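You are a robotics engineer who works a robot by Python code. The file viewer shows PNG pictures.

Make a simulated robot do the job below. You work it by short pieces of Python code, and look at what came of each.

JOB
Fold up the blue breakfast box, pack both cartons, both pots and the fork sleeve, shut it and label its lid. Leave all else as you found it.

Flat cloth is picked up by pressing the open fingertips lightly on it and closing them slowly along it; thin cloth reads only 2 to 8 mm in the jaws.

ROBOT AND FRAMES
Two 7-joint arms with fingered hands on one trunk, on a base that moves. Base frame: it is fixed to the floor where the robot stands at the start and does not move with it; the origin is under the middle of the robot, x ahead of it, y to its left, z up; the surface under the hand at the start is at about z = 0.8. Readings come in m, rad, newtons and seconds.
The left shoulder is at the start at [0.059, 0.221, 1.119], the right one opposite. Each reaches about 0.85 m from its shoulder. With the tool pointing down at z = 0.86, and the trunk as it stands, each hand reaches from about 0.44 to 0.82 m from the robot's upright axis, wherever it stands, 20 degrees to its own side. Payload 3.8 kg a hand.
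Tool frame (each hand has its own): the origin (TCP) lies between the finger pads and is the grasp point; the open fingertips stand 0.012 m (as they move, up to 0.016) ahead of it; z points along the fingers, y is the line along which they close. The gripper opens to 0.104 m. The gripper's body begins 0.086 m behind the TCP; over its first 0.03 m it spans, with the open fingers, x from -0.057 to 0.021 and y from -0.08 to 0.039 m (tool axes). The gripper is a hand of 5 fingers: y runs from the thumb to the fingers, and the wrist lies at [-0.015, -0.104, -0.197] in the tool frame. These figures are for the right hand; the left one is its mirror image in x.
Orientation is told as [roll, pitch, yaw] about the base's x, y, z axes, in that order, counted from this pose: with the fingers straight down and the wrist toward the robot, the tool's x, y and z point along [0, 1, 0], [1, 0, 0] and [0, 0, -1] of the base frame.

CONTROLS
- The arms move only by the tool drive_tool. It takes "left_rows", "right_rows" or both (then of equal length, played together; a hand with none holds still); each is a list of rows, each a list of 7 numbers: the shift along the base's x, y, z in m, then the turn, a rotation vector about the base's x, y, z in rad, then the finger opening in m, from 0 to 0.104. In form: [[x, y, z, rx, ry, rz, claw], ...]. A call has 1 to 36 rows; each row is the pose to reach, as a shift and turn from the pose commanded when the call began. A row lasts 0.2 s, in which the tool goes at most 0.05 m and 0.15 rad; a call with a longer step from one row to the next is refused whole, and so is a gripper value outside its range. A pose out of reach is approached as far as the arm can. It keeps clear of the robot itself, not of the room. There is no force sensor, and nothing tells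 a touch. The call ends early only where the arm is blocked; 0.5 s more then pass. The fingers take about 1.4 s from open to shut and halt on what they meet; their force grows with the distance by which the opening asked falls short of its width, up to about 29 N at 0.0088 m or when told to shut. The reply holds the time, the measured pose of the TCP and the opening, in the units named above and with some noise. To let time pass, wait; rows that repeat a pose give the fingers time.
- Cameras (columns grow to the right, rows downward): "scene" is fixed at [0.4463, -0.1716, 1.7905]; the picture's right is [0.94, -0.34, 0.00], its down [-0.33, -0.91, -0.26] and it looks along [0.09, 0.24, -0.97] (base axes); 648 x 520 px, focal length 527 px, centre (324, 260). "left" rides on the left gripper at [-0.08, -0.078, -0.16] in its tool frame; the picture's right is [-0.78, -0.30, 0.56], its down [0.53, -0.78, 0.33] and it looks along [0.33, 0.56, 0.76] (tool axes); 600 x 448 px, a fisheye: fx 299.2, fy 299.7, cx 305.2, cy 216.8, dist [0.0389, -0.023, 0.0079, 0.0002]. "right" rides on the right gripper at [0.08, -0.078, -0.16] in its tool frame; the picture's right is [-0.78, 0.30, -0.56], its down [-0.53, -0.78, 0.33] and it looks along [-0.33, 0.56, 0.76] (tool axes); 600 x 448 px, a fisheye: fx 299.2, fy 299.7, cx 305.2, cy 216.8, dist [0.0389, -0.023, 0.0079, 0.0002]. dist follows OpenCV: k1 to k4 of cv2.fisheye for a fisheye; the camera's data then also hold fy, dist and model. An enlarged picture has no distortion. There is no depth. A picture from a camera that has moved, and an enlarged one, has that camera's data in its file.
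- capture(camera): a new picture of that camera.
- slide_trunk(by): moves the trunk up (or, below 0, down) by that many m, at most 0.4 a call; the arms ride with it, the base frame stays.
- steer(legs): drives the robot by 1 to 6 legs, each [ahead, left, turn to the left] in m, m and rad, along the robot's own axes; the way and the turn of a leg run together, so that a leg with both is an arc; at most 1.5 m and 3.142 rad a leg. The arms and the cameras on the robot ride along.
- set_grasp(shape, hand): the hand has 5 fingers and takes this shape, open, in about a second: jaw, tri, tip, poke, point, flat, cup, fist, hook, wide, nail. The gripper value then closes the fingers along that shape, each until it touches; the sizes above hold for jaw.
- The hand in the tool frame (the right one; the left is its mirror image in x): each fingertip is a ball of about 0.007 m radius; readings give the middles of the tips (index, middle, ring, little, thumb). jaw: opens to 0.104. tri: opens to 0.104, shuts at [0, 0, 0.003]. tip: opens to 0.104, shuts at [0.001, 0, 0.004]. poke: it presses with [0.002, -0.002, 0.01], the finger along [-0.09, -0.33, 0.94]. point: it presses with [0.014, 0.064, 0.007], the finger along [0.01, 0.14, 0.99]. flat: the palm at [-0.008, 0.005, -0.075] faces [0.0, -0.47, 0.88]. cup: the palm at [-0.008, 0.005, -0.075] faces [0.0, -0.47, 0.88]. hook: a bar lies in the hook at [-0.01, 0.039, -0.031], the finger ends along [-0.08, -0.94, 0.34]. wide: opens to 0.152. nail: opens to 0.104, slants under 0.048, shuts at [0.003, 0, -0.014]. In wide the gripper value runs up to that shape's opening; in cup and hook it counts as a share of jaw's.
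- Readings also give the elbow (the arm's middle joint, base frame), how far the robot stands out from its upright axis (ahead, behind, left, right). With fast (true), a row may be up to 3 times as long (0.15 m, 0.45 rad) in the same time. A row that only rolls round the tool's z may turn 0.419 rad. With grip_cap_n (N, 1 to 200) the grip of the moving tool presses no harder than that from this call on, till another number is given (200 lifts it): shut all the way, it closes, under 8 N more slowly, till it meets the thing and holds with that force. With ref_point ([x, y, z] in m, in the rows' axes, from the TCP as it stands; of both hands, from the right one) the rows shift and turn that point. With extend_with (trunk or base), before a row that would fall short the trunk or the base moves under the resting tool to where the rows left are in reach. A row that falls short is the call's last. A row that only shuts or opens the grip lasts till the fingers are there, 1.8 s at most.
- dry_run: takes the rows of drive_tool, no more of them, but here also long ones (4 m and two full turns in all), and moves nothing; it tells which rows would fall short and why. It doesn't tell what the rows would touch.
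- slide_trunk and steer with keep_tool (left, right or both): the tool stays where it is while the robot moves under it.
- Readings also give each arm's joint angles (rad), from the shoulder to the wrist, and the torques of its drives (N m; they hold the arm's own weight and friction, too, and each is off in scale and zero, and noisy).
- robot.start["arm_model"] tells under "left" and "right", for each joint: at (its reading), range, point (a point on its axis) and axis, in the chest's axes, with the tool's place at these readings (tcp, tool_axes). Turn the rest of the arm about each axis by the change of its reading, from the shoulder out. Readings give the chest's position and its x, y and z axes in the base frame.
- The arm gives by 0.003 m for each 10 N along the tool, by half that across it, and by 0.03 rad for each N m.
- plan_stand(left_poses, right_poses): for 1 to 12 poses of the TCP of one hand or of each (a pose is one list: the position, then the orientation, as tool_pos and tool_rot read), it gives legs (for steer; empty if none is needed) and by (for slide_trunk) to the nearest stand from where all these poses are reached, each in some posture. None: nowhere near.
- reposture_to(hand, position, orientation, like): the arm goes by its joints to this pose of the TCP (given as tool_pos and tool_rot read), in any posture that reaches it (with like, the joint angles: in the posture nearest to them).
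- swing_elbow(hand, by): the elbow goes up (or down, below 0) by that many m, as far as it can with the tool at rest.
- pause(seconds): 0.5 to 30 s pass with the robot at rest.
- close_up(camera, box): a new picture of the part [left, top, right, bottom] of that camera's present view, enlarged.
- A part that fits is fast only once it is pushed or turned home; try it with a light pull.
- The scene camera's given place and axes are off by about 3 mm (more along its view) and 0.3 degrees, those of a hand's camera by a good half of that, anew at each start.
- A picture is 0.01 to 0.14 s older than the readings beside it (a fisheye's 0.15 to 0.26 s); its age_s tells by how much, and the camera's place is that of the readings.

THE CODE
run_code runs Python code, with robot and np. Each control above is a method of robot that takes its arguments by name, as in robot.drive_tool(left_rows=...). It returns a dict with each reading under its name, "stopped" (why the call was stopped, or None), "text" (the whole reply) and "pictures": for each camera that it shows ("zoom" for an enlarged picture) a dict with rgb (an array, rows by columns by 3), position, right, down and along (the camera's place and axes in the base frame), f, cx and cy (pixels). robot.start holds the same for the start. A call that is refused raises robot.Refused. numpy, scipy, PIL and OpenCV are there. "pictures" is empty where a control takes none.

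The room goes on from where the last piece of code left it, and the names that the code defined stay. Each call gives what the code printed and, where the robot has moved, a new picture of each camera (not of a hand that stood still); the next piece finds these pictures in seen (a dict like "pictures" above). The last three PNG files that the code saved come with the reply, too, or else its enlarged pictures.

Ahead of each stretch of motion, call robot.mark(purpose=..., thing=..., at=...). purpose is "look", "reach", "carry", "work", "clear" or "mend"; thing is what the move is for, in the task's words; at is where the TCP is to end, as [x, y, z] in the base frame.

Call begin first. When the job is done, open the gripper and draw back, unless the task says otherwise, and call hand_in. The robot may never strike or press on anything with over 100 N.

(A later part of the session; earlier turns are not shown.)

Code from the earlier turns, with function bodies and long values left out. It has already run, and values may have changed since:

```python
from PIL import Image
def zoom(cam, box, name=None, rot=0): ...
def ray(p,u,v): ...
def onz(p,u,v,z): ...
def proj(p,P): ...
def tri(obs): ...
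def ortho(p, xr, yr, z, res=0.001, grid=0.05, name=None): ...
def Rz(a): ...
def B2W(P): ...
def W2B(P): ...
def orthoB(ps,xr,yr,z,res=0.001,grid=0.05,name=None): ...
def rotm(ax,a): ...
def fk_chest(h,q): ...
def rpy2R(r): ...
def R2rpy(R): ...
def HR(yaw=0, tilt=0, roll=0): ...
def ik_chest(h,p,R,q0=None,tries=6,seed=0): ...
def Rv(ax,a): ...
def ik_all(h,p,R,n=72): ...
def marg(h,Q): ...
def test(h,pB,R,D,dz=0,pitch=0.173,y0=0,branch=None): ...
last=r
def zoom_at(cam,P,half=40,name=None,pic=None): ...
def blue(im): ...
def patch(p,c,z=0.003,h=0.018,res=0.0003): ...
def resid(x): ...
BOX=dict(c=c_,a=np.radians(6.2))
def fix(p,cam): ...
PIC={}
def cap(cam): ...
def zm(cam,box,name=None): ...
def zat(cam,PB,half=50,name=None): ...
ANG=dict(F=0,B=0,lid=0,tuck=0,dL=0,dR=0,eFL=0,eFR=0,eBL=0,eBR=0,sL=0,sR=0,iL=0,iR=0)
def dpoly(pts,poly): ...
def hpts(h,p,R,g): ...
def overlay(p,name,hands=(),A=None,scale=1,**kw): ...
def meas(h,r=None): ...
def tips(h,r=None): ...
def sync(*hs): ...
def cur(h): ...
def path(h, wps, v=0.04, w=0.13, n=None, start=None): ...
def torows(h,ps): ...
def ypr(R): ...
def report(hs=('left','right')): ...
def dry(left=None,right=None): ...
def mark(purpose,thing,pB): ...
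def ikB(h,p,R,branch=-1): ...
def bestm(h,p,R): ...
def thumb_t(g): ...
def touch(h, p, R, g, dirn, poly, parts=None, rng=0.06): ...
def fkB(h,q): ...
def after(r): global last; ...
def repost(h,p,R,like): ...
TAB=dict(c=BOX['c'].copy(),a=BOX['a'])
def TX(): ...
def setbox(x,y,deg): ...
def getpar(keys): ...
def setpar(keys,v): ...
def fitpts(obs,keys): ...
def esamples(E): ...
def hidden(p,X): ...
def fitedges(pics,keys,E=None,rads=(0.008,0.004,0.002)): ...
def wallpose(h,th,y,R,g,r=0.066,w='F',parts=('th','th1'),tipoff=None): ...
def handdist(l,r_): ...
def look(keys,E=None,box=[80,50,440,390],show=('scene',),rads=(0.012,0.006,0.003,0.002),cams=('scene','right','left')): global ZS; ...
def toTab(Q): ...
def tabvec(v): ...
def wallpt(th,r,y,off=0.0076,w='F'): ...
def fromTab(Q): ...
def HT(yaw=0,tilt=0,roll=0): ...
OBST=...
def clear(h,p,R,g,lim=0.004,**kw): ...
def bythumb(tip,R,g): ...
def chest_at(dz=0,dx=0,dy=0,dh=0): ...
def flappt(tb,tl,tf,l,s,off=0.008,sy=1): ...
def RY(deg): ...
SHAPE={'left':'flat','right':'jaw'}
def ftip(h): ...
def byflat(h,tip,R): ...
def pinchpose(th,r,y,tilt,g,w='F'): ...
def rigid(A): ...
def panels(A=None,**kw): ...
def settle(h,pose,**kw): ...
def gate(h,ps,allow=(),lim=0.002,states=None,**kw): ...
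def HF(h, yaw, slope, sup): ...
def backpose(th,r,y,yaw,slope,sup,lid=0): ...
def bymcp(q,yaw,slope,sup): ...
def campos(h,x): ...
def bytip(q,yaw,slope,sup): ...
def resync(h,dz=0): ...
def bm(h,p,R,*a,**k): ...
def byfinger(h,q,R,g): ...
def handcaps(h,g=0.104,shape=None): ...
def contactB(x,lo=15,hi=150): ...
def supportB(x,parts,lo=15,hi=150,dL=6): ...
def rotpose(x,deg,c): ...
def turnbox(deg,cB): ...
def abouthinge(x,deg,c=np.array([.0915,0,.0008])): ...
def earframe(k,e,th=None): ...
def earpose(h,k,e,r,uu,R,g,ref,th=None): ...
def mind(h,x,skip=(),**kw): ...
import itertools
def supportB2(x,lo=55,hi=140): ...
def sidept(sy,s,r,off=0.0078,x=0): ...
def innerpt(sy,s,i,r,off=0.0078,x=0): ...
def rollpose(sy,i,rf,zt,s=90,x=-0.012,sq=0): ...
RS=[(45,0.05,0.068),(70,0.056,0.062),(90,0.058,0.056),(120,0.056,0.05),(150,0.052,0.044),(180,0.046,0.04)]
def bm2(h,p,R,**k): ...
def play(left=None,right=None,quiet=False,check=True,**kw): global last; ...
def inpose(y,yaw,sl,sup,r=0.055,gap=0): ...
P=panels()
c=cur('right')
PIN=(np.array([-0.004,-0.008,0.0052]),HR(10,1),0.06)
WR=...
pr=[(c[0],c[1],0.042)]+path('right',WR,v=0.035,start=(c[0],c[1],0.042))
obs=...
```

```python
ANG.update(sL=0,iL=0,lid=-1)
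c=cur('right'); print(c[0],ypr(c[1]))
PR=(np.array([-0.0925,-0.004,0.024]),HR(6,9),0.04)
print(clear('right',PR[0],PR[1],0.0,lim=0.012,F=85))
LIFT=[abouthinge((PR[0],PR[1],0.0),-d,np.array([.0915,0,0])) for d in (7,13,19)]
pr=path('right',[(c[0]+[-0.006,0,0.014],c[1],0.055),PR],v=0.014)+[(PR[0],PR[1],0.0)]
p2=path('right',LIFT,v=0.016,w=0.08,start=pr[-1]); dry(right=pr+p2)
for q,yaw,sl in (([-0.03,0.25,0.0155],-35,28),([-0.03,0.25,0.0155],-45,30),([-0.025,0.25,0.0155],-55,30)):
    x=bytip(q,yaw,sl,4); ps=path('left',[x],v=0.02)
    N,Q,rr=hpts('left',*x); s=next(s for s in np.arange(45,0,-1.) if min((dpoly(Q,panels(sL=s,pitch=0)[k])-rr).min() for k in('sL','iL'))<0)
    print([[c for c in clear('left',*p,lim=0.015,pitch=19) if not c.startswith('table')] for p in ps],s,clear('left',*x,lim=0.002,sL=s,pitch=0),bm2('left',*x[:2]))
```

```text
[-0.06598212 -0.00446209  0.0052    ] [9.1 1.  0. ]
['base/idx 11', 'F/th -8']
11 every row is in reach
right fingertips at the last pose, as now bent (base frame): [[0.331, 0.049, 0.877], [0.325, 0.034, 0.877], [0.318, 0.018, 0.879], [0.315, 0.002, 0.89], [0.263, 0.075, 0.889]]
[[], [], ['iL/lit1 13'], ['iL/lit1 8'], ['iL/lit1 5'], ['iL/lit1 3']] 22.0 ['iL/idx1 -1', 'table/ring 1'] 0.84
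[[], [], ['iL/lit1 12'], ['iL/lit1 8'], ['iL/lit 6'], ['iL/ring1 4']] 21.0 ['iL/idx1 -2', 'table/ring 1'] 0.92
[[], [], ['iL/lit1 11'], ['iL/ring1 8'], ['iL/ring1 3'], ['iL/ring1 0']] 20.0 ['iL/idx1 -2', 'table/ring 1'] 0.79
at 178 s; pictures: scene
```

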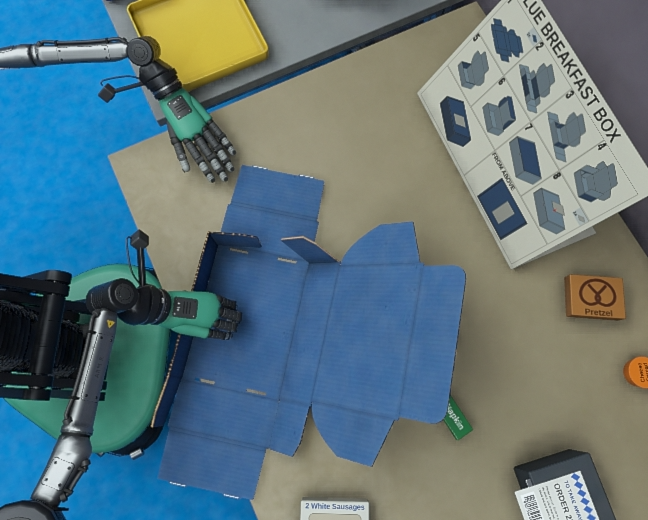

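```python
p2=path('right',LIFT,v=0.012,w=0.06,start=pr[-1])
mark('mend','front of the box lifted again for the left side flap',LIFT[-1][0])
if play(right=pr+p2):
    ANG.update(pitch=19,F=85)
    look(['x','y','a','pitch','roll','F','B','eFL','eBL','sL'],show=('scene','left'),box=[110,140,500,520],rads=(0.012,0.006,0.003,0.002)); print(tips('left').round(3))
```

```text
t 182.6 rows 12
right p [-0.0768 -0.0046  0.0833] err [-2.2 -0.6  0.7] ypr [  6.2 -10.    2. ] g 0.0001 q [1.564, 0.351, -1.532, 1.824, 0.956, -1.538, 1.529] tq [13.32, 0.04, 8.0, 0.42, -0.54, 0.03, 0.1]
{'x': 365.7, 'y': 25.1, 'a': -33.4, 'pitch': 19.0, 'roll': -0.2, 'F': 81.0, 'B': 46.8, 'eFL': 82.0, 'eBL': 77.7, 'sL': 0.4} n 520 med mm 0.54
[[-0.141  0.246  0.022]
 [-0.118  0.256  0.018]
 [-0.112  0.279  0.019]
 [-0.115  0.311  0.023]
 [-0.192  0.253  0.035]]
at 183 s; pictures: scene, right, o0.png, o1.png
```

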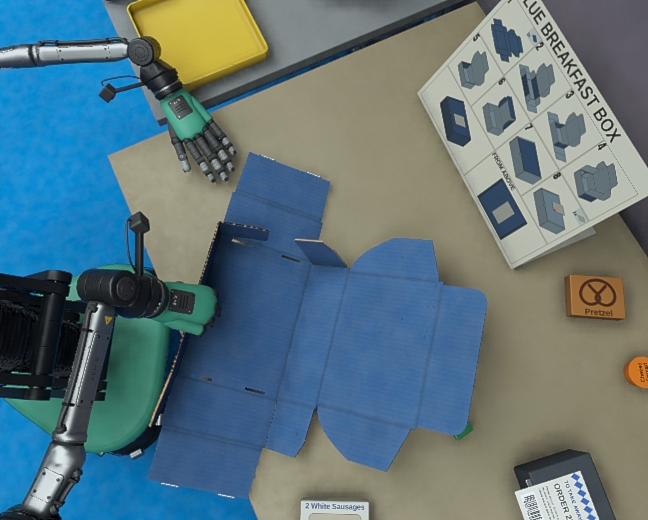

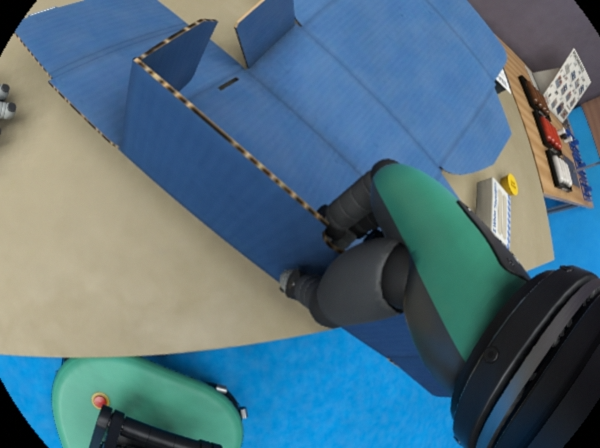

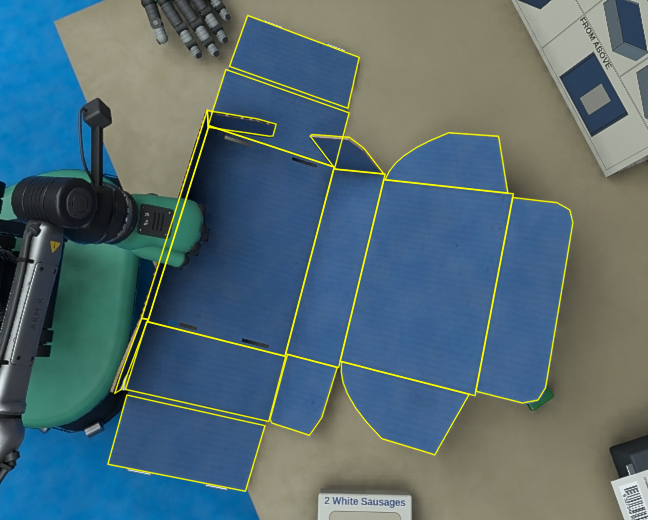

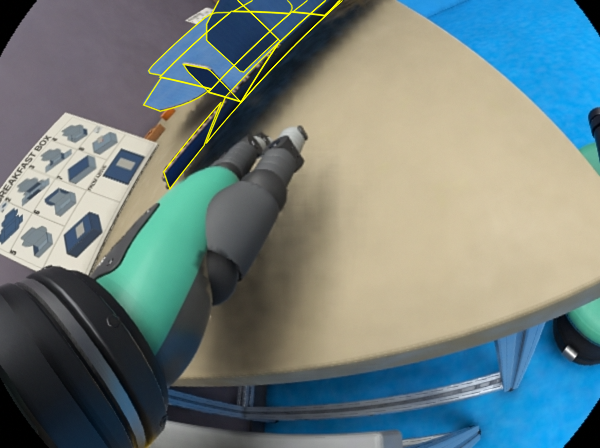

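```python
XIN=bytip([-0.031,0.248,0.0165],-44,29,4)
pl=path('left',[XIN],v=0.022)
print([[c for c in clear('left',*p,lim=0.012) if not c.startswith('table')] for p in pl])
c=cur('right'); DOWN=[abouthinge(c,d,np.array([.0915,0,0])) for d in (6,12,19)]
print([(x[0].round(4),ypr(x[1])) for x in DOWN])
pr=[c]*(len(pl)-1)+path('right',DOWN,v=0.013,w=0.07)
mark('mend','left side flap of the box',XIN[0])
if play(left=pl,right=pr):
    ANG.update(pitch=-1,roll=2,sL=13,iL=5)
    look(['x','y','a','roll','pitch','dz','F','B','eFL','eBL','sL','iL'],show=('scene','right','left'),box=[110,140,500,520],rads=(0.012,0.006,0.003,0.002)); print(tips('left').round(3),tips('right').round(3))
```

```text
[[], [], ['iL/lit1 10'], ['iL/lit1 5'], ['iL/lit1 4'], ['iL/lit 3']]
[(array([-0.0826, -0.0096,  0.0648]), array([ 8. , -4. ,  1.1])), (array([-0.0884, -0.0096,  0.0462]), array([7.9, 2. , 0.3])), (array([-0.0927, -0.0096,  0.0239]), array([ 8. ,  8.9, -0.7]))]
t 185.3 rows 11
left p [-0.1074  0.3009 -0.0348] err [ 1.3  0.4 -1.2] ypr [-41.4  18.9  -3.9] g 0.0002 q [0.209, 0.833, 0.038, 1.424, 1.756, -1.185, -1.232] tq [9.46, 10.35, 6.88, 5.23, 1.32, 0.41, -0.04]
right p [-0.0945 -0.0092  0.0252] err [-1.8  0.4  1.3] ypr [ 8.1  9.2 -0.8] g 0.0001 q [1.508, 0.291, -1.787, 1.962, 0.489, -1.599, 1.822] tq [11.88, -0.46, 6.13, 1.48, -0.32, -0.18, 0.15]
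{'x': 365.0, 'y': 20.9, 'a': -35.5, 'roll': -0.1, 'pitch': -0.9, 'dz': 1.5, 'F': 82.3, 'B': 45.8, 'eFL': 81.2, 'eBL': 78.8, 'sL': 15.3, 'iL': 11.0} n 492 med mm 0.45
[[-0.062  0.24   0.021]
 [-0.04   0.25   0.018]
 [-0.033  0.274  0.018]
 [-0.036  0.306  0.02 ]
 [-0.115  0.249  0.031]] [[-0.09  -0.001  0.021]
 [-0.089 -0.019  0.023]
 [-0.091 -0.035  0.026]
 [-0.09  -0.05   0.038]
 [-0.101 -0.009  0.022]]
at 185 s; pictures: scene, right, left, o0.png, o1.png, o2.png
```

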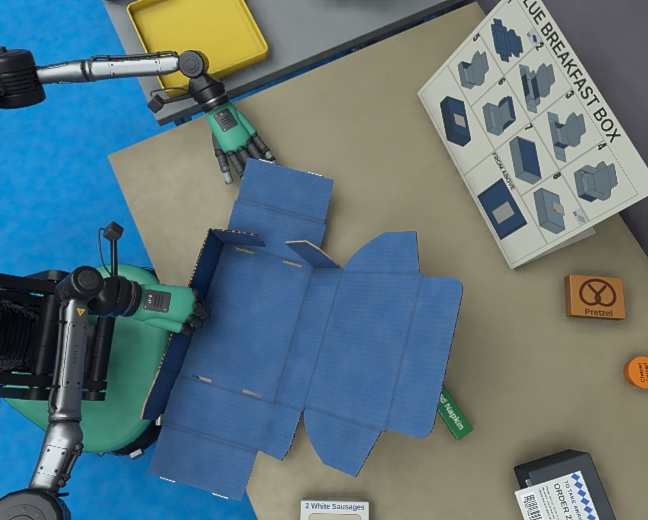

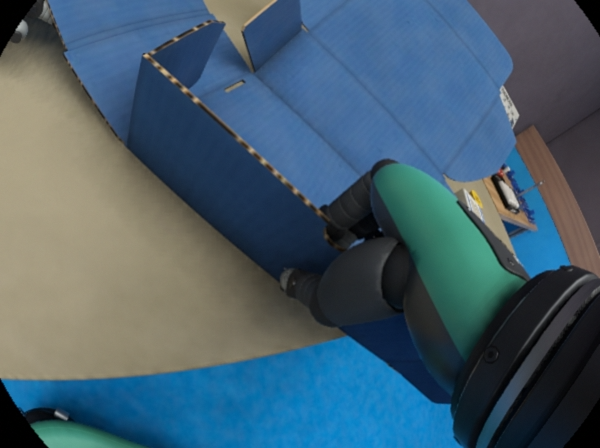

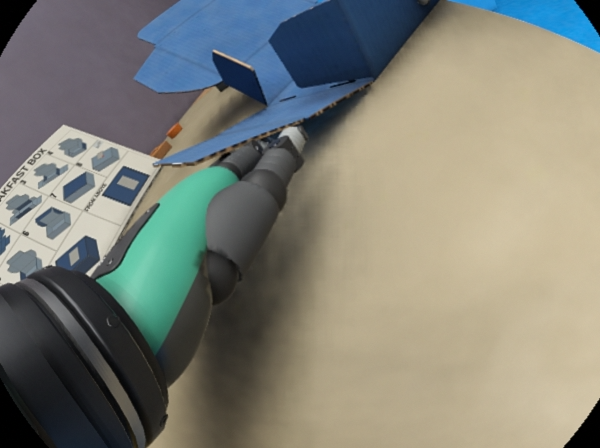

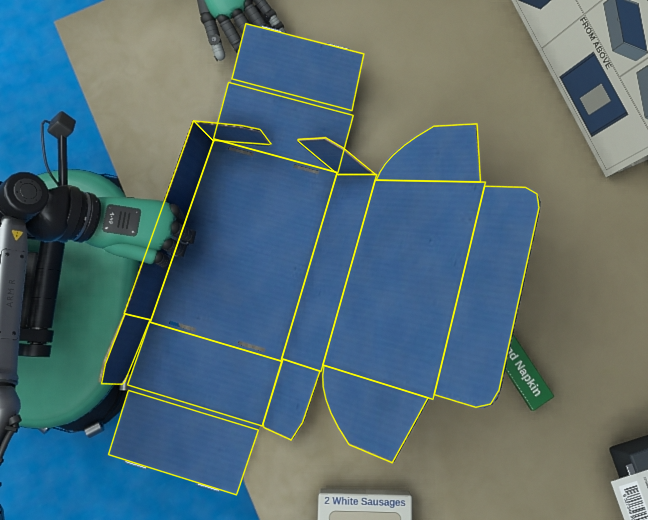

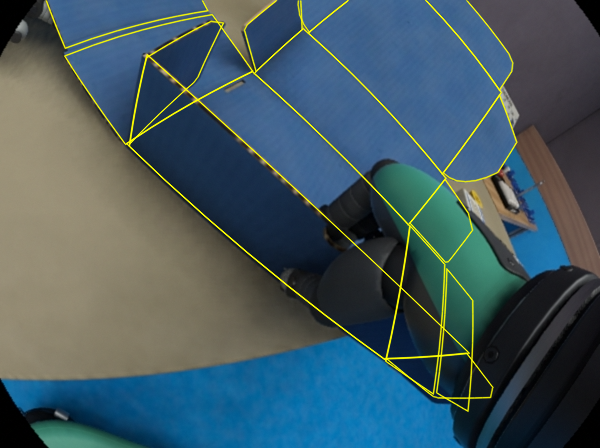

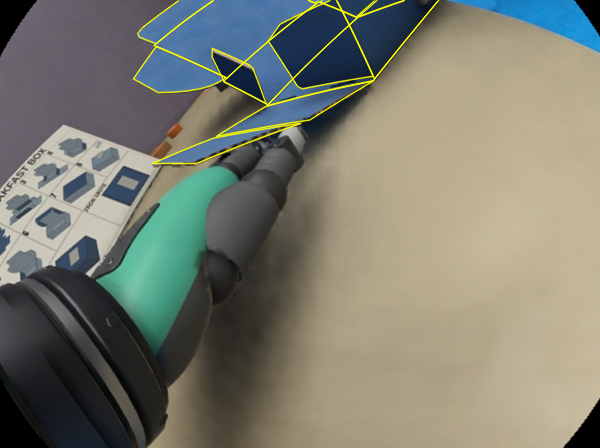

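```python
c=cur('right'); print(c[0].round(4),ypr(c[1]))
SP=(np.array([-0.082,-0.008,0.004]),HR(8,0),0.062)
pr=[(c[0]+[0.001,0,-0.002],c[1],0.014),(c[0]+[0.003,0,-0.005],HR(8,7),0.028),(c[0]+[0.006,0.001,-0.008],HR(8,4.5),0.042),(c[0]+[0.009,0.001,-0.010],HR(8,2),0.056),(SP[0]+[0,0,0.008],SP[1],0.062),(SP[0]+[0,0,0.003],SP[1],0.062),SP]
mark('work','base of the box held down',SP[0])
if play(right=pr):
    ANG.update(pitch=0,roll=0,dz=0)
    look(['x','y','a','F','B','eFL','eBL','sL','iL'],show=('scene','right','left'),box=[110,140,500,520],rads=(0.012,0.006,0.003,0.002)); print(tips('left').round(3),tips('right').round(3))
```

```text
[-0.0942 -0.009   0.0239] [10.1  8.9 -0.7]
t 187.4 rows 7
right p [-0.0832 -0.0084  0.0095] err [-1.2 -0.4  5.5] ypr [ 8.2  0.6 -0.2] g 0.0633 q [1.47, 0.3, -1.717, 1.845, 0.623, -1.518, 1.731] tq [10.21, 0.01, 4.52, 0.14, 0.37, -0.06, 0.14]
{'x': 367.5, 'y': 17.2, 'a': -34.9, 'F': 81.7, 'B': 47.0, 'eFL': 81.8, 'eBL': 80.1, 'sL': 14.3, 'iL': 9.8} n 465 med mm 0.56
[[-0.066  0.243  0.016]
 [-0.042  0.252  0.019]
 [-0.036  0.275  0.019]
 [-0.038  0.308  0.022]
 [-0.117  0.251  0.032]] [[-0.041  0.006  0.008]
 [-0.046 -0.011  0.008]
 [-0.045 -0.028  0.01 ]
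 [-0.041 -0.043  0.022]
 [-0.126 -0.012  0.006]]
at 187 s; pictures: scene, right, o0.png, o1.png, o2.png
```

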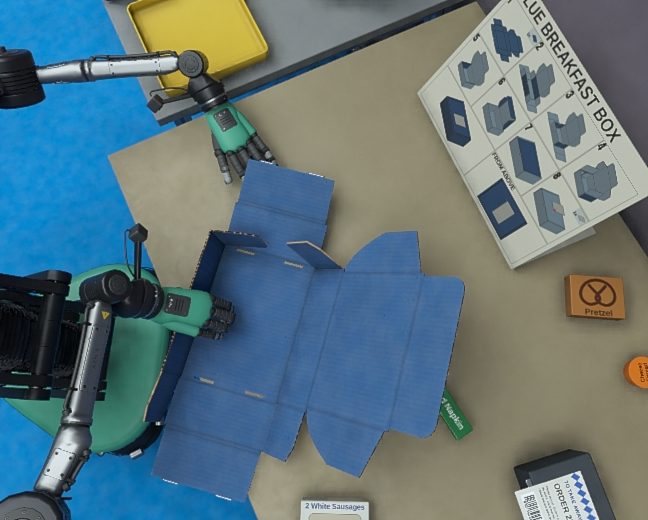

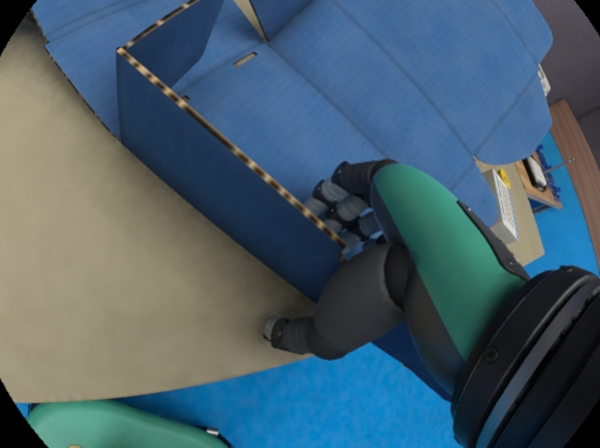

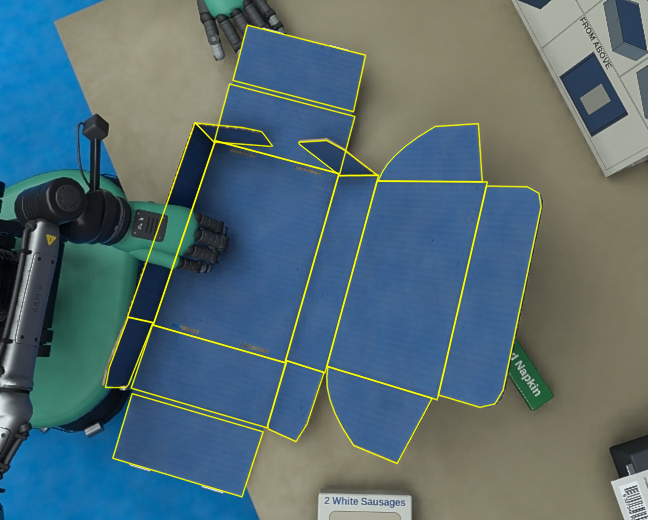

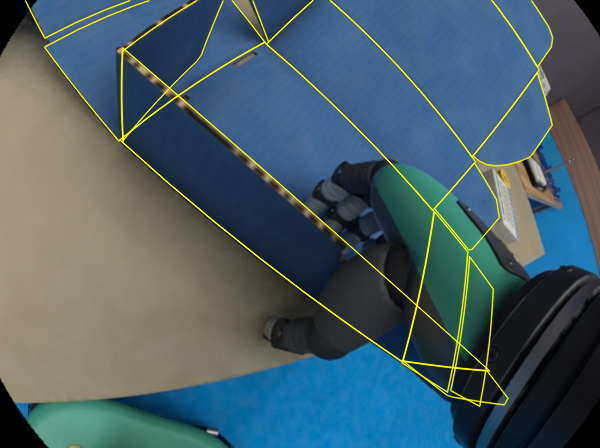

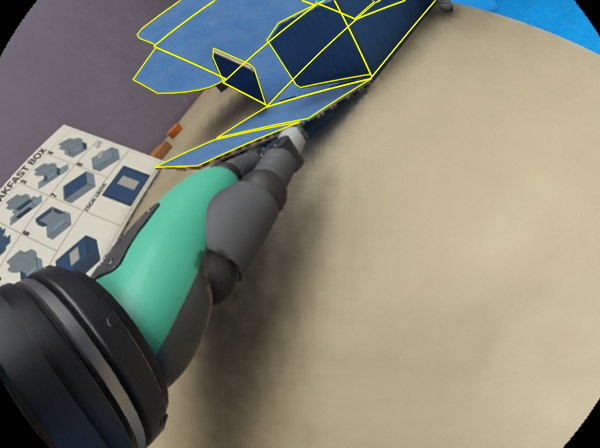

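```python
WL=[bytip([-0.04,0.243,0.045],-54,23,2),bytip([-0.042,0.207,0.058],-67,18,0),bytip([-0.043,0.172,0.068],-77,15,0),bytip([-0.043,0.139,0.071],-82,15,0)]
pl=path('left',WL,v=0.014,w=0.08); rp=meas('right')
def sup_s(h,x,S='L',i=0,**kw):
    N,Q,rr=hpts(h,*x[:3])
    for s in np.arange(110,-10,-1.):
        P=panels(**{'s'+S:s,'i'+S:i},**kw); ds=[dpoly(Q,P[k+S])-rr for k in 'si']; j=int(np.argmin([d.min() for d in ds]))
        if ds[j].min()<0: return s,'si'[j],N[np.argmin(ds[j])]
for x in pl: print(sup_s('left',x,i=5),mind('left',x,skip=('sL','iL')),handdist(x,rp)[0])
mark('work','left side wall of the box',pl[-1][0])
if play(left=pl):
    ANG.update(sL=88,iL=5,eFL=88,eBL=88)
    look(['x','y','a','F','B','eFL','eBL','sL','iL'],show=('scene','right','left'),box=[110,140,500,520],rads=(0.012,0.006,0.003,0.002)); print(tips('left').round(3))
```

```text
(np.float64(21.0), 'i', 'idx1') (0.008, 'table/ring') 0.208
(np.float64(24.0), 'i', 'idx1') (0.018, 'table/ring') 0.205
(np.float64(26.0), 'i', 'idx1') (0.027, 'table/ring') 0.204
(np.float64(28.0), 'i', 'idx1') (0.029, 'tray/wrist') 0.204
(np.float64(32.0), 'i', 'idx') (0.029, 'tray/wrist') 0.199
(np.float64(37.0), 'i', 'idx') (0.032, 'tray/wrist') 0.188
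(np.float64(44.0), 'i', 'mid') (0.038, 'tray/wrist') 0.176
(np.float64(53.0), 's', 'mid') (0.04, 'table/neck') 0.162
(np.float64(63.0), 's', 'mid') (0.028, 'eFL/mid') 0.148
(np.float64(74.0), 's', 'mid') (0.013, 'eFL/mid') 0.134
(np.float64(85.0), 's', 'mid') (-0.001, 'eFL/mid') 0.119
(np.float64(91.0), 's', 'mid') (-0.008, 'eFL/mid') 0.112
t 190.3 rows 12
left p [-0.0644  0.2147  0.0018] err [-0.3  0.2  2.7] ypr [-81.7  33.9  -0.3] g 0.0002 q [0.918, 0.531, -0.283, 0.689, 1.766, -1.826, -1.789] tq [12.57, 4.17, 2.75, 4.07, 0.08, -0.58, -0.23]
{'x': 363.9, 'y': 18.3, 'a': -34.2, 'F': 79.1, 'B': 46.9, 'eFL': 91.5, 'eBL': 90.1, 'sL': 89.2, 'iL': 6.2} n 443 med mm 0.49
[[-0.061  0.15   0.077]
 [-0.036  0.141  0.083]
 [-0.017  0.155  0.076]
 [ 0.002  0.181  0.074]
 [-0.095  0.191  0.073]]
at 190 s; pictures: scene, right, left, o0.png, o1.png, o2.png
```

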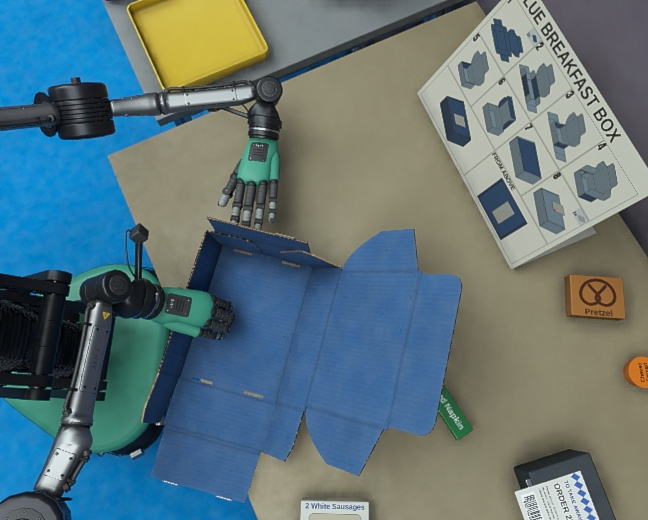

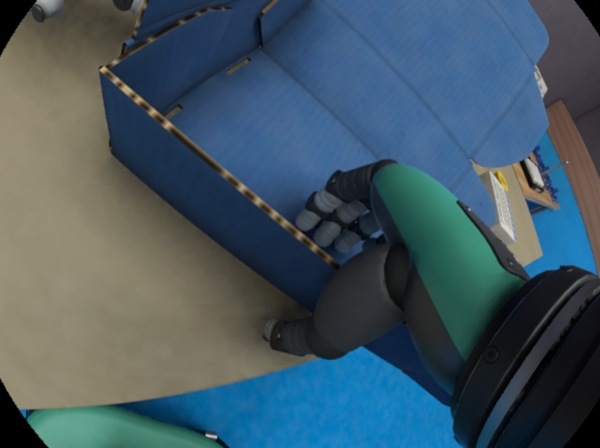

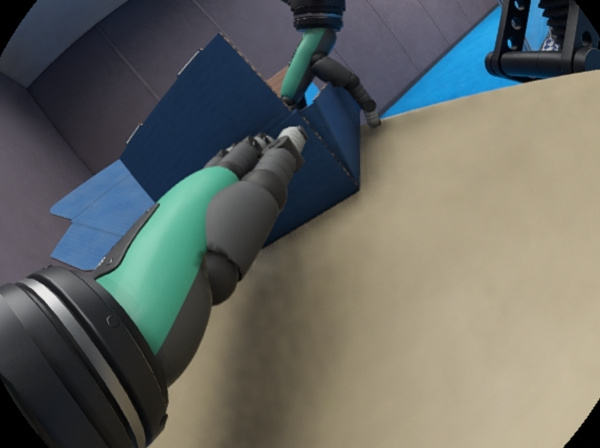

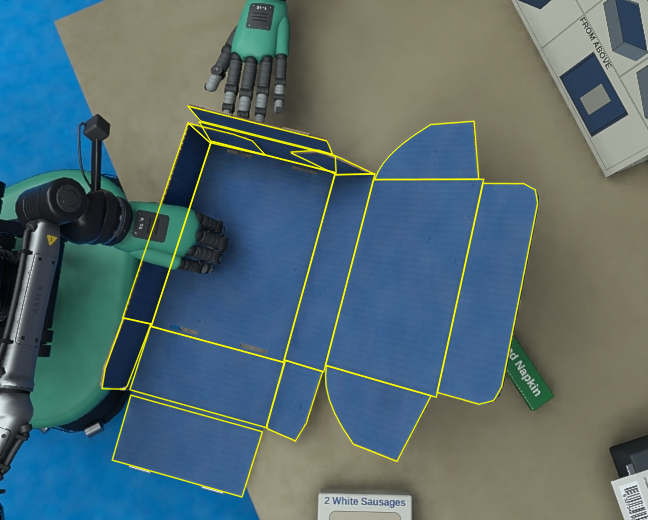

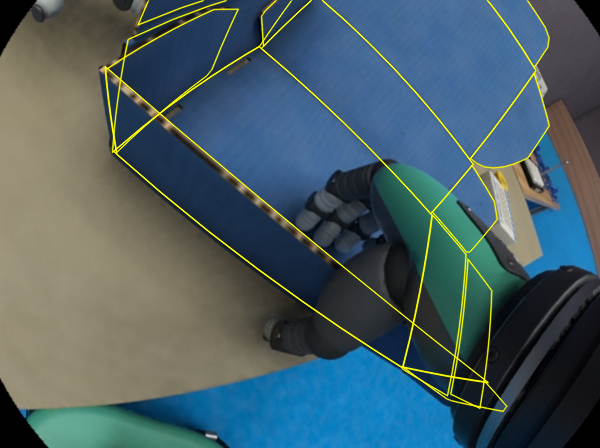

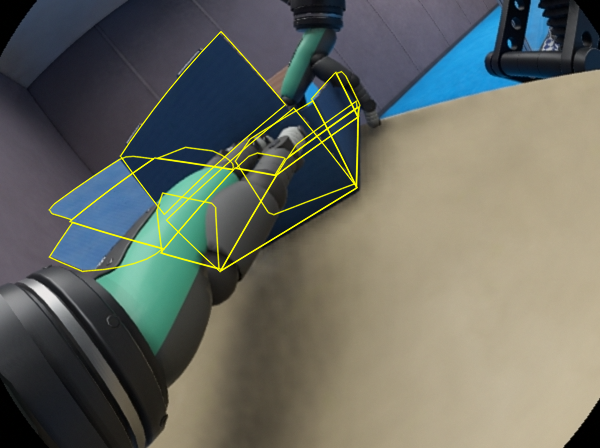

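```python
ANG.update(sL=44,iL=3,eFL=88,eBL=88,F=79)
print(toTab(np.zeros(3)),np.degrees(BOX['a']-TAB['a']))
def lidpose(b,l_,r,y,yaw,slope,sup):
    # left flat hand behind the lid; r is measured from the base hinge along wall and lid, y is that of the middle fingertip
    R=HF('left',yaw,slope,sup); P=panels(B=b,lid=l_); t=np.radians(b+l_); n=np.array([np.sin(t),0,-np.cos(t)]); u=np.array([np.cos(t),0,np.sin(t)])
    o=wallpt(b,.082,y,0,'B'); q=o+u*(r-.082); poly=np.array([[*p] for p in (o-u*.08+[0,-.12-y,0],o+u*.25+[0,-.12-y,0],o+u*.25+[0,.19-y,0],o-u*.08+[0,.19-y,0])])
    return (touch('left',q-R@ftip('left'),R,.104,n,poly,rng=0.14),R,.104)
LS=[(47,0,0.11,0.08,-88,12,10),(65,0,0.12,0.07,-90,12,30),(90,0,0.14,0.05,-95,12,60),(92,25,0.16,0.03,-97,12,55),(92,50,0.17,0.02,-97,15,35)]
LP=[lidpose(*s) for s in LS]
for s,x in zip(LS,LP): print(s,(x[0]+x[1]@ftip('left')).round(3),clear('left',*x,lim=0.01,B=s[0],lid=s[1]),clear('right',*meas('right'),lim=0.01,B=s[0],lid=s[1])[2:],handdist(x,meas('right')))
x,y,hd=last['robot x, y, heading']; rT=toTab(W2B([x,y,.8])); print('robot TAB',rT,np.degrees(hd-TAB['a']))
def stand(tx,ty,hdeg,dz=0):
    x,y,hd=last['robot x, y, heading']; w=B2W(fromTab(np.array([tx,ty,0]))); d=Rz(-hd)@(w-[x,y,w[2]])
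    return dict(dx=d[0],dy=d[1],dh=np.radians(hdeg)+TAB['a']-hd,dz=dz)
KL=LP[:1]+LP[2:3]+LP[4:]+[rollpose(1,*RS[k]) for k in (0,2,5)]
KR=[meas('right'),(np.array([-0.095,-0.008,0.115]),HR(8,5),0),(np.array([-0.01,-0.01,0.008]),HR(10,1),0)]
for ty in (-0.05,0.03,0.11):
    for h_ in (-35,-50,-65):
        for dz in (0,-0.06):
            k=stand(-0.41,ty,h_,dz); print(ty,h_,dz,[bm2('left',*x[:2],**k) for x in KL],[bm2('right',*x[:2],**k) for x in KR])
```

```text
[-0.00056541 -0.16838674  0.        ] -40.433511214743454
(47, 0, 0.11, 0.08, -88, 12, 10) [0.206 0.08  0.044] ['B/th 1', 'eBL/th 1', 'table/neck 6'] ['table/th -1'] (np.float64(0.199), 'th', 'idx1')
(65, 0, 0.12, 0.07, -90, 12, 30) [0.206 0.07  0.08 ] ['lid/th 0', 'dL/th -0'] ['table/th -1'] (np.float64(0.203), 'th', 'idx1')
(90, 0, 0.14, 0.05, -95, 12, 60) [0.139 0.05  0.141] ['lid/th 1', 'dL/th1 -0'] ['table/th -1'] (np.float64(0.178), 'ring', 'idx1')
(92, 25, 0.16, 0.03, -97, 12, 55) [0.078 0.03  0.165] ['lid/th1 1', 'dL/th2 -0'] ['table/th -1'] (np.float64(0.134), 'ring', 'idx1')
(92, 50, 0.17, 0.02, -97, 15, 35) [0.032 0.02  0.153] ['lid/th1 1', 'dL/neck -0'] ['table/th -1'] (np.float64(0.085), 'idx', 'palm')
robot TAB [-0.49452613  0.06024967 -0.0038    ] -28.831832907667522
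-0.05 -35 0 [-1, 0.07, 0.35, 0.31, 0.53, 0.58] [-1, -1, 0.38]
-0.05 -35 -0.06 [-1, 0.14, 0.35, 0.31, 0.51, 0.49] [-1, -1, -1]
-0.05 -50 0 [-1, 0.17, 0.37, 0.25, 0.51, 0.41] [-1, -1, -1]
-0.05 -50 -0.06 [0.2, 0.16, 0.32, 0.26, 0.47, 0.33] [-1, -1, -1]
-0.05 -65 0 [-1, 0.17, 0.27, 0.19, 0.31, 0.31] [-1, -1, -1]
-0.05 -65 -0.06 [0.24, 0.14, 0.23, 0.15, 0.32, 0.25] [-1, -1, -1]
0.03 -35 0 [-1, -1, 0.42, 0.39, 0.62, 0.71] [0.46, 0.29, 0.59]
0.03 -35 -0.06 [-1, 0.17, 0.42, 0.43, 0.61, 0.61] [0.36, 0.26, 0.48]
0.03 -50 0 [-1, 0.23, 0.45, 0.37, 0.62, 0.49] [-1, -1, -1]
0.03 -50 -0.06 [-1, 0.24, 0.4, 0.37, 0.58, 0.41] [-1, -1, -1]
0.03 -65 0 [-1, 0.23, 0.41, 0.33, 0.5, 0.35] [-1, -1, -1]
0.03 -65 -0.06 [0.31, 0.24, 0.35, 0.3, 0.44, 0.28] [-1, -1, -1]
0.11 -35 0 [-1, -1, 0.45, 0.46, 0.68, 0.87] [0.39, 0.21, 0.58]
0.11 -35 -0.06 [-1, -1, 0.48, 0.51, 0.67, 0.8] [0.29, 0.18, 0.46]
0.11 -50 0 [-1, 0.21, 0.5, 0.48, 0.7, 0.65] [0.59, 0.4, 0.61]
0.11 -50 -0.06 [-1, 0.27, 0.47, 0.49, 0.67, 0.56] [0.49, 0.37, 0.62]
0.11 -65 0 [-1, 0.29, 0.47, 0.44, 0.64, 0.46] [-1, -1, -1]
0.11 -65 -0.06 [-1, 0.3, 0.45, 0.42, 0.53, 0.39] [-1, -1, -1]
at 190 s; pictures: none, as the robot has not moved
```

```python
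cap('scene'); Z=zm('scene',[250,400,400,520],'z1.png'); cap('right'); 
print(Z['rgb'].shape, onz(PIC['scene'],301,499,0.845),onz(PIC['scene'],368,502,0.845))
print([toTab(W2B(onz(PIC['scene'],u,v,0.845))).round(3) for u,v in((301,499),(368,502))])
Image.fromarray(PIC['right']['rgb']).save('z2.png')
```

```text
(520, 648, 3) [ 0.36120102 -0.30178294  0.845     ] [ 0.46382127 -0.34337954  0.845     ]
[array([-0.038, -0.486,  0.041]), array([ 0.06 , -0.539,  0.041])]
at 190 s; pictures: z1.png, z2.png
```

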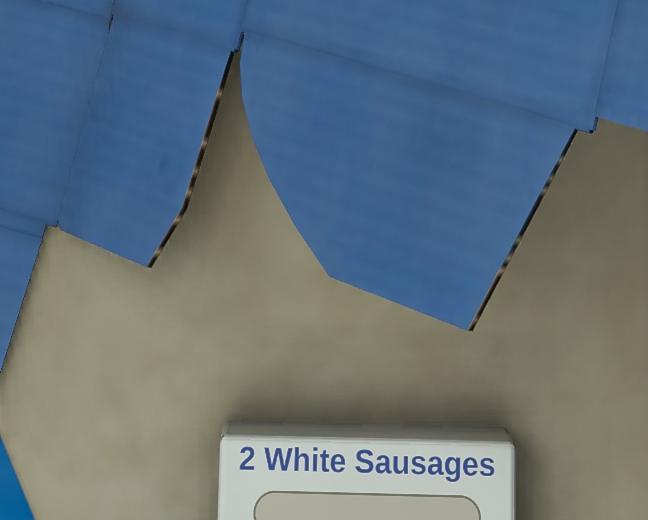

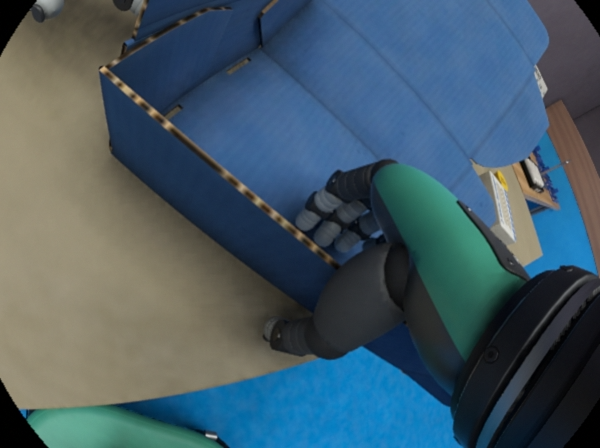

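```python
OBST['sausage']=([-0.075,-0.62,0],[0.062,-0.485,0.044])
SHAPE['left']='jaw'
LPIN=(np.array([-0.012,0.03,0.0055]),HR(-15,1),0.06)
beak=np.array([-0.008,0.007,0.004])
for e,b in ((0,50),(30,56),(60,58),(90,56),(120,52),(155,48)):
    res=[]
    for yaw,tl,ro in itertools.product((30,50,70,90),(15,28,40),(-15,0,15)):
        x=earpose('right','eBR',e,0.06,0.04,HR(yaw,tl,ro),0.0,beak,th=b)
        m=mind('right',x,skip=('eBR',),B=b,eBR=e); hd=handdist(LPIN,x)
        N,Q,rr=hpts('right',*x); o,u,v,out=earframe('eBR',e,b); d=dpoly(Q,panels(B=b,eBR=e)['eBR'])-rr; j=np.argmin(d)
        if (Q[j]-o)@v<0.04: continue
        res.append((round(min(m[0],hd[0]),3),(yaw,tl,ro),m,hd[0],x[0].round(3).tolist(),N[j],round((Q[j]-o)@v,3),round((Q[j]-o)@u,3)))
    res.sort(key=lambda z:-z[0]); print('e',e)
    for r_ in res[:7]: print('  ',r_)
SHAPE['left']='flat'
```

```text
e 0
   (-0.005, (30, 15, 0), (-0.005, 'table/th'), np.float64(0.133), [0.141, -0.187, 0.005], 'th1', np.float64(0.07), np.float64(0.037))
   (-0.005, (50, 15, 0), (-0.005, 'table/th'), np.float64(0.184), [0.141, -0.191, 0.005], 'th1', np.float64(0.083), np.float64(0.043))
   (-0.005, (70, 15, 0), (-0.005, 'table/th'), np.float64(0.191), [0.141, -0.195, 0.005], 'idx1', np.float64(0.047), np.float64(0.074))
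   (-0.005, (90, 15, 0), (-0.005, 'table/th'), np.float64(0.193), [0.144, -0.198, 0.005], 'idx1', np.float64(0.051), np.float64(0.065))
   (-0.006, (30, 15, 15), (-0.006, 'table/ring'), np.float64(0.179), [0.141, -0.188, 0.006], 'th1', np.float64(0.08), np.float64(0.043))
   (-0.006, (50, 15, 15), (-0.006, 'table/ring'), np.float64(0.201), [0.141, -0.192, 0.006], 'th1', np.float64(0.094), np.float64(0.051))
   (-0.006, (70, 15, 15), (-0.006, 'table/ring'), np.float64(0.199), [0.143, -0.196, 0.006], 'idx1', np.float64(0.053), np.float64(0.084))
e 30
   (0.026, (30, 15, 15), (0.026, 'table/ring'), np.float64(0.169), [0.103, -0.197, 0.038], 'th1', np.float64(0.095), np.float64(0.045))
   (0.024, (50, 15, 15), (0.024, 'table/ring'), np.float64(0.196), [0.105, -0.203, 0.037], 'idx1', np.float64(0.065), np.float64(0.083))
   (0.024, (70, 40, 15), (0.024, 'sR/th'), np.float64(0.201), [0.105, -0.206, 0.034], 'idx1', np.float64(0.08), np.float64(0.07))
   (0.023, (30, 28, 15), (0.023, 'table/ring'), np.float64(0.177), [0.105, -0.2, 0.034], 'idx1', np.float64(0.074), np.float64(0.079))
   (0.023, (50, 28, 15), (0.023, 'table/ring'), np.float64(0.198), [0.105, -0.204, 0.034], 'idx1', np.float64(0.069), np.float64(0.073))
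   (0.023, (50, 40, 15), (0.023, 'table/mid'), np.float64(0.199), [0.106, -0.204, 0.032], 'idx1', np.float64(0.077), np.float64(0.069))
   (0.023, (70, 15, 15), (0.023, 'table/ring'), np.float64(0.196), [0.109, -0.207, 0.035], 'idx1', np.float64(0.066), np.float64(0.081))
e 60
   (0.043, (30, 15, 15), (0.043, 'dR/ring1'), np.float64(0.148), [0.07, -0.183, 0.059], 'idx1', np.float64(0.069), np.float64(0.079))
   (0.043, (30, 28, 15), (0.043, 'sR/ring'), np.float64(0.153), [0.069, -0.183, 0.057], 'idx1', np.float64(0.078), np.float64(0.075))
   (0.043, (30, 40, 15), (0.043, 'sR/mid'), np.float64(0.164), [0.069, -0.183, 0.055], 'idx1', np.float64(0.086), np.float64(0.071))
   (0.043, (50, 40, 15), (0.043, 'dR/lit1'), np.float64(0.17), [0.068, -0.184, 0.056], 'idx1', np.float64(0.088), np.float64(0.071))
   (0.042, (30, 15, 0), (0.042, 'sR/th'), np.float64(0.106), [0.074, -0.19, 0.054], 'idx1', np.float64(0.066), np.float64(0.074))
   (0.041, (90, 40, -15), (0.041, 'sR/th'), np.float64(0.174), [0.07, -0.187, 0.053], 'idx1', np.float64(0.096), np.float64(0.057))
   (0.04, (30, 28, 0), (0.04, 'sR/th'), np.float64(0.114), [0.074, -0.19, 0.053], 'idx1', np.float64(0.075), np.float64(0.071))
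e 90
   (0.055, (30, 28, 0), (0.055, 'sR/th'), np.float64(0.076), [0.053, -0.153, 0.068], 'idx1', np.float64(0.088), np.float64(0.07))
   (0.054, (50, 15, -15), (0.054, 'sR/idx'), np.float64(0.097), [0.053, -0.167, 0.067], 'idx1', np.float64(0.088), np.float64(0.062))
   (0.053, (30, 40, 15), (0.053, 'B/ring'), np.float64(0.127), [0.053, -0.147, 0.068], 'idx', np.float64(0.069), np.float64(0.035))
   (0.053, (50, 28, -15), (0.053, 'sR/idx'), np.float64(0.109), [0.053, -0.159, 0.066], 'idx1', np.float64(0.093), np.float64(0.061))
   (0.053, (70, 15, -15), (0.053, 'dR/lit'), np.float64(0.134), [0.053, -0.162, 0.067], 'idx1', np.float64(0.095), np.float64(0.057))
   (0.052, (30, 15, 0), (0.052, 'dR/lit1'), np.float64(0.073), [0.053, -0.157, 0.07], 'idx1', np.float64(0.08), np.float64(0.073))
   (0.052, (50, 28, 0), (0.052, 'dR/lit1'), np.float64(0.137), [0.053, -0.153, 0.068], 'idx1', np.float64(0.092), np.float64(0.067))
e 120
   (0.046, (50, 28, -15), (0.046, 'B/ring'), np.float64(0.061), [0.059, -0.111, 0.066], 'idx', np.float64(0.069), np.float64(0.03))
   (np.float64(0.043), (50, 15, -15), (0.047, 'B/ring'), np.float64(0.043), [0.058, -0.112, 0.069], 'idx', np.float64(0.087), np.float64(0.048))
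   (0.042, (70, 15, -15), (0.042, 'B/ring'), np.float64(0.09), [0.06, -0.114, 0.068], 'mid1', np.float64(0.088), np.float64(0.069))
   (0.041, (30, 28, 15), (0.041, 'B/ring'), np.float64(0.08), [0.059, -0.109, 0.07], 'idx', np.float64(0.073), np.float64(0.035))
   (0.04, (50, 15, 0), (0.04, 'B/lit'), np.float64(0.082), [0.06, -0.11, 0.07], 'idx', np.float64(0.085), np.float64(0.053))
   (0.04, (50, 28, 0), (0.04, 'B/ring'), np.float64(0.094), [0.06, -0.11, 0.068], 'idx', np.float64(0.071), np.float64(0.031))
   (0.04, (50, 40, 0), (0.04, 'B/ring'), np.float64(0.098), [0.06, -0.11, 0.066], 'idx', np.float64(0.071), np.float64(0.031))
e 155
   (0.021, (50, 28, -15), (0.021, 'B/ring'), np.float64(0.036), [0.083, -0.079, 0.05], 'mid', np.float64(0.056), np.float64(0.04))
   (0.021, (90, 15, -15), (0.021, 'B/ring'), np.float64(0.073), [0.081, -0.089, 0.056], 'ring', np.float64(0.053), np.float64(0.058))
   (0.02, (90, 28, -15), (0.02, 'B/ring'), np.float64(0.081), [0.081, -0.089, 0.054], 'ring', np.float64(0.051), np.float64(0.057))
   (0.02, (90, 40, -15), (0.02, 'B/lit'), np.float64(0.083), [0.081, -0.088, 0.053], 'ring', np.float64(0.049), np.float64(0.056))
   (0.019, (70, 15, -15), (0.019, 'B/ring'), np.float64(0.069), [0.082, -0.084, 0.053], 'ring', np.float64(0.048), np.float64(0.057))
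   (0.019, (70, 28, -15), (0.019, 'B/ring'), np.float64(0.074), [0.082, -0.083, 0.052], 'ring', np.float64(0.046), np.float64(0.055))
   (0.019, (90, 15, 0), (0.019, 'B/lit'), np.float64(0.082), [0.078, -0.092, 0.062], 'lit', np.float64(0.049), np.float64(0.075))
at 190 s; pictures: none, as the robot has not moved
```

```python
SHAPE.update(left='jaw',right='flat')
ES=[(12,52,0.06,0.04,86,45,62),(45,58,0.064,0.036,86,44,58),(75,58,0.065,0.033,86,43,56),(105,55,0.065,0.032,86,42,58),(130,51,0.065,0.032,84,42,62),(156,47,0.065,0.034,80,42,68)]
EPR=[]
for e,b,r,uu,yaw,sl,sup in ES:
    x=earpose('right','eBR',e,r,uu,HF('right',yaw,sl,sup),.104,ftip('right'),th=b); EPR.append(x)
    print(e,(x[0]+x[1]@ftip('right')).round(3),clear('right',*x,lim=0.015,B=b,eBR=e),handdist(LPIN,x),clear('left',*LPIN,lim=0.01,B=b,eBR=e)[1:-1])
def rtip(q,yaw,slope,sup):
    R=HF('right',yaw,slope,sup); return (np.array(q)-R@ftip('right'),R,.104)
XS=rtip([0.166,-0.196,0.028],86,46,66); print(clear('right',*XS,lim=0.02,B=47,eBR=0))
SHAPE['right']='jaw'
o,u,v,out=earframe('eBR',115,91); G2=(o+v*0.068+u*0.026+[0,0,0.003],HR(65,4),0.0); print(G2[0],clear('right',*G2,lim=0.012,B=91,eBR=115))
KL=[LPIN]+[rollpose(1,*RS[k],x=0.005) for k in (0,2,5)]
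KR=[XS,EPR[2],EPR[5],G2,(np.array([-0.03,-0.26,-0.065]),HR(75,55),0),(np.array([-0.125,-0.195,0.035]),HR(60,30),0),rollpose(-1,*RS[0]),rollpose(-1,*RS[5])]
for tx in (-0.41,-0.46):
  for ty in (-0.02,0.05,0.12):
    for h_ in (-25,-35,-45):
        k=stand(tx,ty,h_,0); print(tx,ty,h_,[bm2('left',*x[:2],**k) for x in KL],[bm2('right',*x[:2],**k) for x in KR])
SHAPE['left']='flat'
```

```text
12 [ 0.135 -0.196  0.018] ['eBR/idx -0', 'table/lit -3', 'sausage/lit1 -7'] (np.float64(0.201), 'idx1', 'idx') []
45 [ 0.089 -0.195  0.045] ['eBR/idx -0'] (np.float64(0.186), 'idx1', 'idx') []
75 [ 0.06  -0.165  0.06 ] ['eBR/idx -0'] (np.float64(0.155), 'idx1', 'idx') []
105 [ 0.057 -0.121  0.064] ['eBR/mid -0'] (np.float64(0.113), 'idx1', 'idx') []
130 [ 0.069 -0.095  0.06 ] ['eBR/mid -0'] (np.float64(0.089), 'idx1', 'idx') []
156 [ 0.09  -0.074  0.049] ['eBR/mid -0'] (np.float64(0.076), 'idx1', 'idx') []
['eBR/idx 4', 'table/ring 8', 'sausage/lit1 -9']
[ 0.02942669 -0.10126196  0.02872047] ['B/lit1 -6', 'eBR/th -9', 'lid/lit1 -4', 'dR/lit1 6']
-0.41 -0.02 -25 [0.3, 0.32, 0.56, 0.8] [0.83, 0.41, 0.45, 0.34, 0.7, -1, 0.44, 0.34]
-0.41 -0.02 -35 [0.16, 0.34, 0.56, 0.69] [0.79, 0.54, 0.6, 0.49, 0.72, -1, 0.57, 0.49]
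-0.41 -0.02 -45 [0.04, 0.33, 0.56, 0.55] [0.74, 0.7, 0.77, 0.64, 0.74, -1, 0.71, 0.65]
-0.41 0.05 -25 [0.48, 0.38, 0.6, 0.85] [0.69, 0.62, 0.61, 0.43, 0.6, -1, 0.61, 0.44]
-0.41 0.05 -35 [0.33, 0.4, 0.63, 0.82] [0.66, 0.76, 0.77, 0.58, 0.63, 0.02, 0.74, 0.59]
-0.41 0.05 -45 [0.2, 0.4, 0.63, 0.66] [0.63, 0.77, 0.93, 0.75, 0.63, 0.11, 0.74, 0.76]
-0.41 0.12 -25 [0.7, 0.41, 0.64, 0.82] [0.55, 0.68, 0.82, 0.57, 0.5, 0.12, 0.62, 0.58]
-0.41 0.12 -35 [0.54, 0.47, 0.67, 0.85] [0.51, 0.68, 0.86, 0.73, 0.52, 0.19, 0.63, 0.74]
-0.41 0.12 -45 [0.39, 0.47, 0.7, 0.83] [-1, 0.66, 0.83, 0.91, 0.53, 0.29, 0.62, 0.92]
-0.46 -0.02 -25 [0.44, 0.17, 0.46, 0.74] [0.82, 0.55, 0.63, 0.52, 0.7, -1, 0.58, 0.53]
-0.46 -0.02 -35 [0.3, 0.23, 0.48, 0.77] [0.79, 0.7, 0.79, 0.68, 0.74, -1, 0.72, 0.69]
-0.46 -0.02 -45 [0.17, 0.24, 0.49, 0.75] [0.73, 0.87, 0.91, 0.78, 0.73, 0.09, 0.74, 0.76]
-0.46 0.05 -25 [0.61, 0.2, 0.52, 0.77] [0.69, 0.75, 0.78, 0.61, 0.66, 0.01, 0.74, 0.62]
-0.46 0.05 -35 [0.46, 0.3, 0.54, 0.82] [0.66, 0.79, 0.93, 0.78, 0.68, 0.1, 0.77, 0.79]
-0.46 0.05 -45 [0.32, 0.33, 0.56, 0.83] [0.35, 0.75, 0.88, 0.85, 0.68, 0.21, 0.74, 0.84]
-0.46 0.12 -25 [0.83, -1, 0.53, 0.74] [0.52, 0.69, 0.86, 0.75, 0.56, 0.17, 0.66, 0.76]
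-0.46 0.12 -35 [0.66, 0.33, 0.59, 0.8] [-1, 0.68, 0.84, 0.92, 0.56, 0.26, 0.65, 0.94]
-0.46 0.12 -45 [0.5, 0.4, 0.62, 0.82] [-1, 0.64, 0.8, 0.89, 0.55, 0.38, 0.63, 0.87]
at 190 s; pictures: none, as the robot has not moved
```

```python
del OBST['sausage']
EXTRA={}
def addcuboid(name,a,b,depth,z1,z0=0.803):
    a=np.array([a[0],a[1],0.]);b=np.array([b[0],b[1],0.]); e=(b-a)/np.linalg.norm(b-a); n=np.array([e[1],-e[0],0]); C=[a,b,b+n*depth,a+n*depth]; up=np.array([0,0,1.])
    EXTRA[name+'T']=np.array([c+up*z1 for c in C])
    for i in range(4): EXTRA[name+str(i)]=np.array([C[i]+up*z0,C[(i+1)%4]+up*z0,C[(i+1)%4]+up*z1,C[i]+up*z1])
addcuboid('saus',(0.360,-0.299),(0.466,-0.342),0.08,0.848)
_panels1=panels
def panels(A=None,**kw):
    P=_panels1(A,**kw)
    for k,v in EXTRA.items(): P[k]=W2B(v)
    return P
print(panels()['sausT'].round(3))
SHAPE.update(left='jaw',right='flat')
for yaw,sl,sup in itertools.product((80,92),(42,52),(10,30,50)):
    x=earpose('right','eBR',-6,0.058,0.052,HF('right',yaw,sl,sup),.104,ftip('right'),th=47)
    print((yaw,sl,sup),(x[0]+x[1]@ftip('right')).round(3),clear('right',*x,lim=0.02,B=47,eBR=0), (x[0]+x[1]@[.04,.0562,-.0473]).round(3))
SHAPE.update(left='flat',right='jaw')
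```

```text
[[ 0.175 -0.265  0.044]
 [ 0.287 -0.24   0.044]
 [ 0.304 -0.319  0.044]
 [ 0.192 -0.343  0.044]]
(80, 42, 10) [ 0.164 -0.183  0.004] ['eBR/idx1 -6', 'sausT/lit1 -5', 'saus0/lit1 -5', 'saus3/palm -4', 'table/ring -8'] [ 0.106 -0.219  0.035]
(80, 42, 30) [ 0.164 -0.183  0.004] ['eBR/idx1 -6', 'sausT/lit1 -8', 'saus0/lit1 -10', 'saus3/lit1 -10', 'table/ring -8'] [ 0.11  -0.209  0.05 ]
(80, 42, 50) [ 0.164 -0.183  0.004] ['eBR/idx1 -1', 'sausT/lit1 3', 'saus0/lit1 -9', 'saus3/lit1 -9', 'table/ring -8'] [ 0.12  -0.202  0.063]
(80, 52, 10) [ 0.164 -0.183  0.004] ['eBR/idx1 -9', 'sausT/lit1 8', 'saus0/lit1 8', 'saus3/ring1 9', 'table/ring -6'] [ 0.107 -0.213  0.043]
(80, 52, 30) [ 0.164 -0.183  0.004] ['eBR/idx1 -8', 'sausT/lit1 -3', 'saus0/lit1 -3', 'saus3/lit1 2', 'table/ring -8'] [ 0.111 -0.201  0.055]
(80, 52, 50) [ 0.164 -0.183  0.004] ['eBR/idx1 -2', 'sausT/lit1 -9', 'saus0/lit1 -10', 'saus3/lit1 -8', 'table/ring -8'] [ 0.122 -0.191  0.066]
(92, 42, 10) [ 0.164 -0.183  0.004] ['eBR/idx1 0', 'sausT/ring1 -6', 'saus0/ring1 -6', 'saus2/palm 18', 'saus3/palm -1', 'table/ring -8'] [ 0.114 -0.23   0.035]
(92, 42, 30) [ 0.164 -0.183  0.004] ['eBR/idx1 1', 'sausT/palm -12', 'saus0/ring1 -9', 'saus2/palm 12', 'saus3/palm -7', 'table/ring -8'] [ 0.117 -0.22   0.05 ]
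(92, 42, 50) [ 0.164 -0.183  0.004] ['eBR/idx1 6', 'sausT/palm -16', 'saus0/ring1 -11', 'saus2/palm 16', 'saus3/palm -16', 'table/ring -8'] [ 0.125 -0.21   0.063]
(92, 52, 10) [ 0.164 -0.183  0.004] ['eBR/idx1 -4', 'sausT/ring1 9', 'saus0/ring1 9', 'saus3/ring1 13', 'table/ring -6'] [ 0.114 -0.224  0.043]
(92, 52, 30) [ 0.164 -0.183  0.004] ['eBR/idx1 -2', 'sausT/lit1 -1', 'saus0/lit1 -1', 'saus3/ring1 5', 'table/ring -8'] [ 0.116 -0.211  0.055]
(92, 52, 50) [ 0.164 -0.183  0.004] ['eBR/idx1 3', 'sausT/lit1 -9', 'saus0/lit1 -9', 'saus3/ring1 0', 'table/ring -8'] [ 0.124 -0.2    0.066]
at 190 s; pictures: none, as the robot has not moved
```

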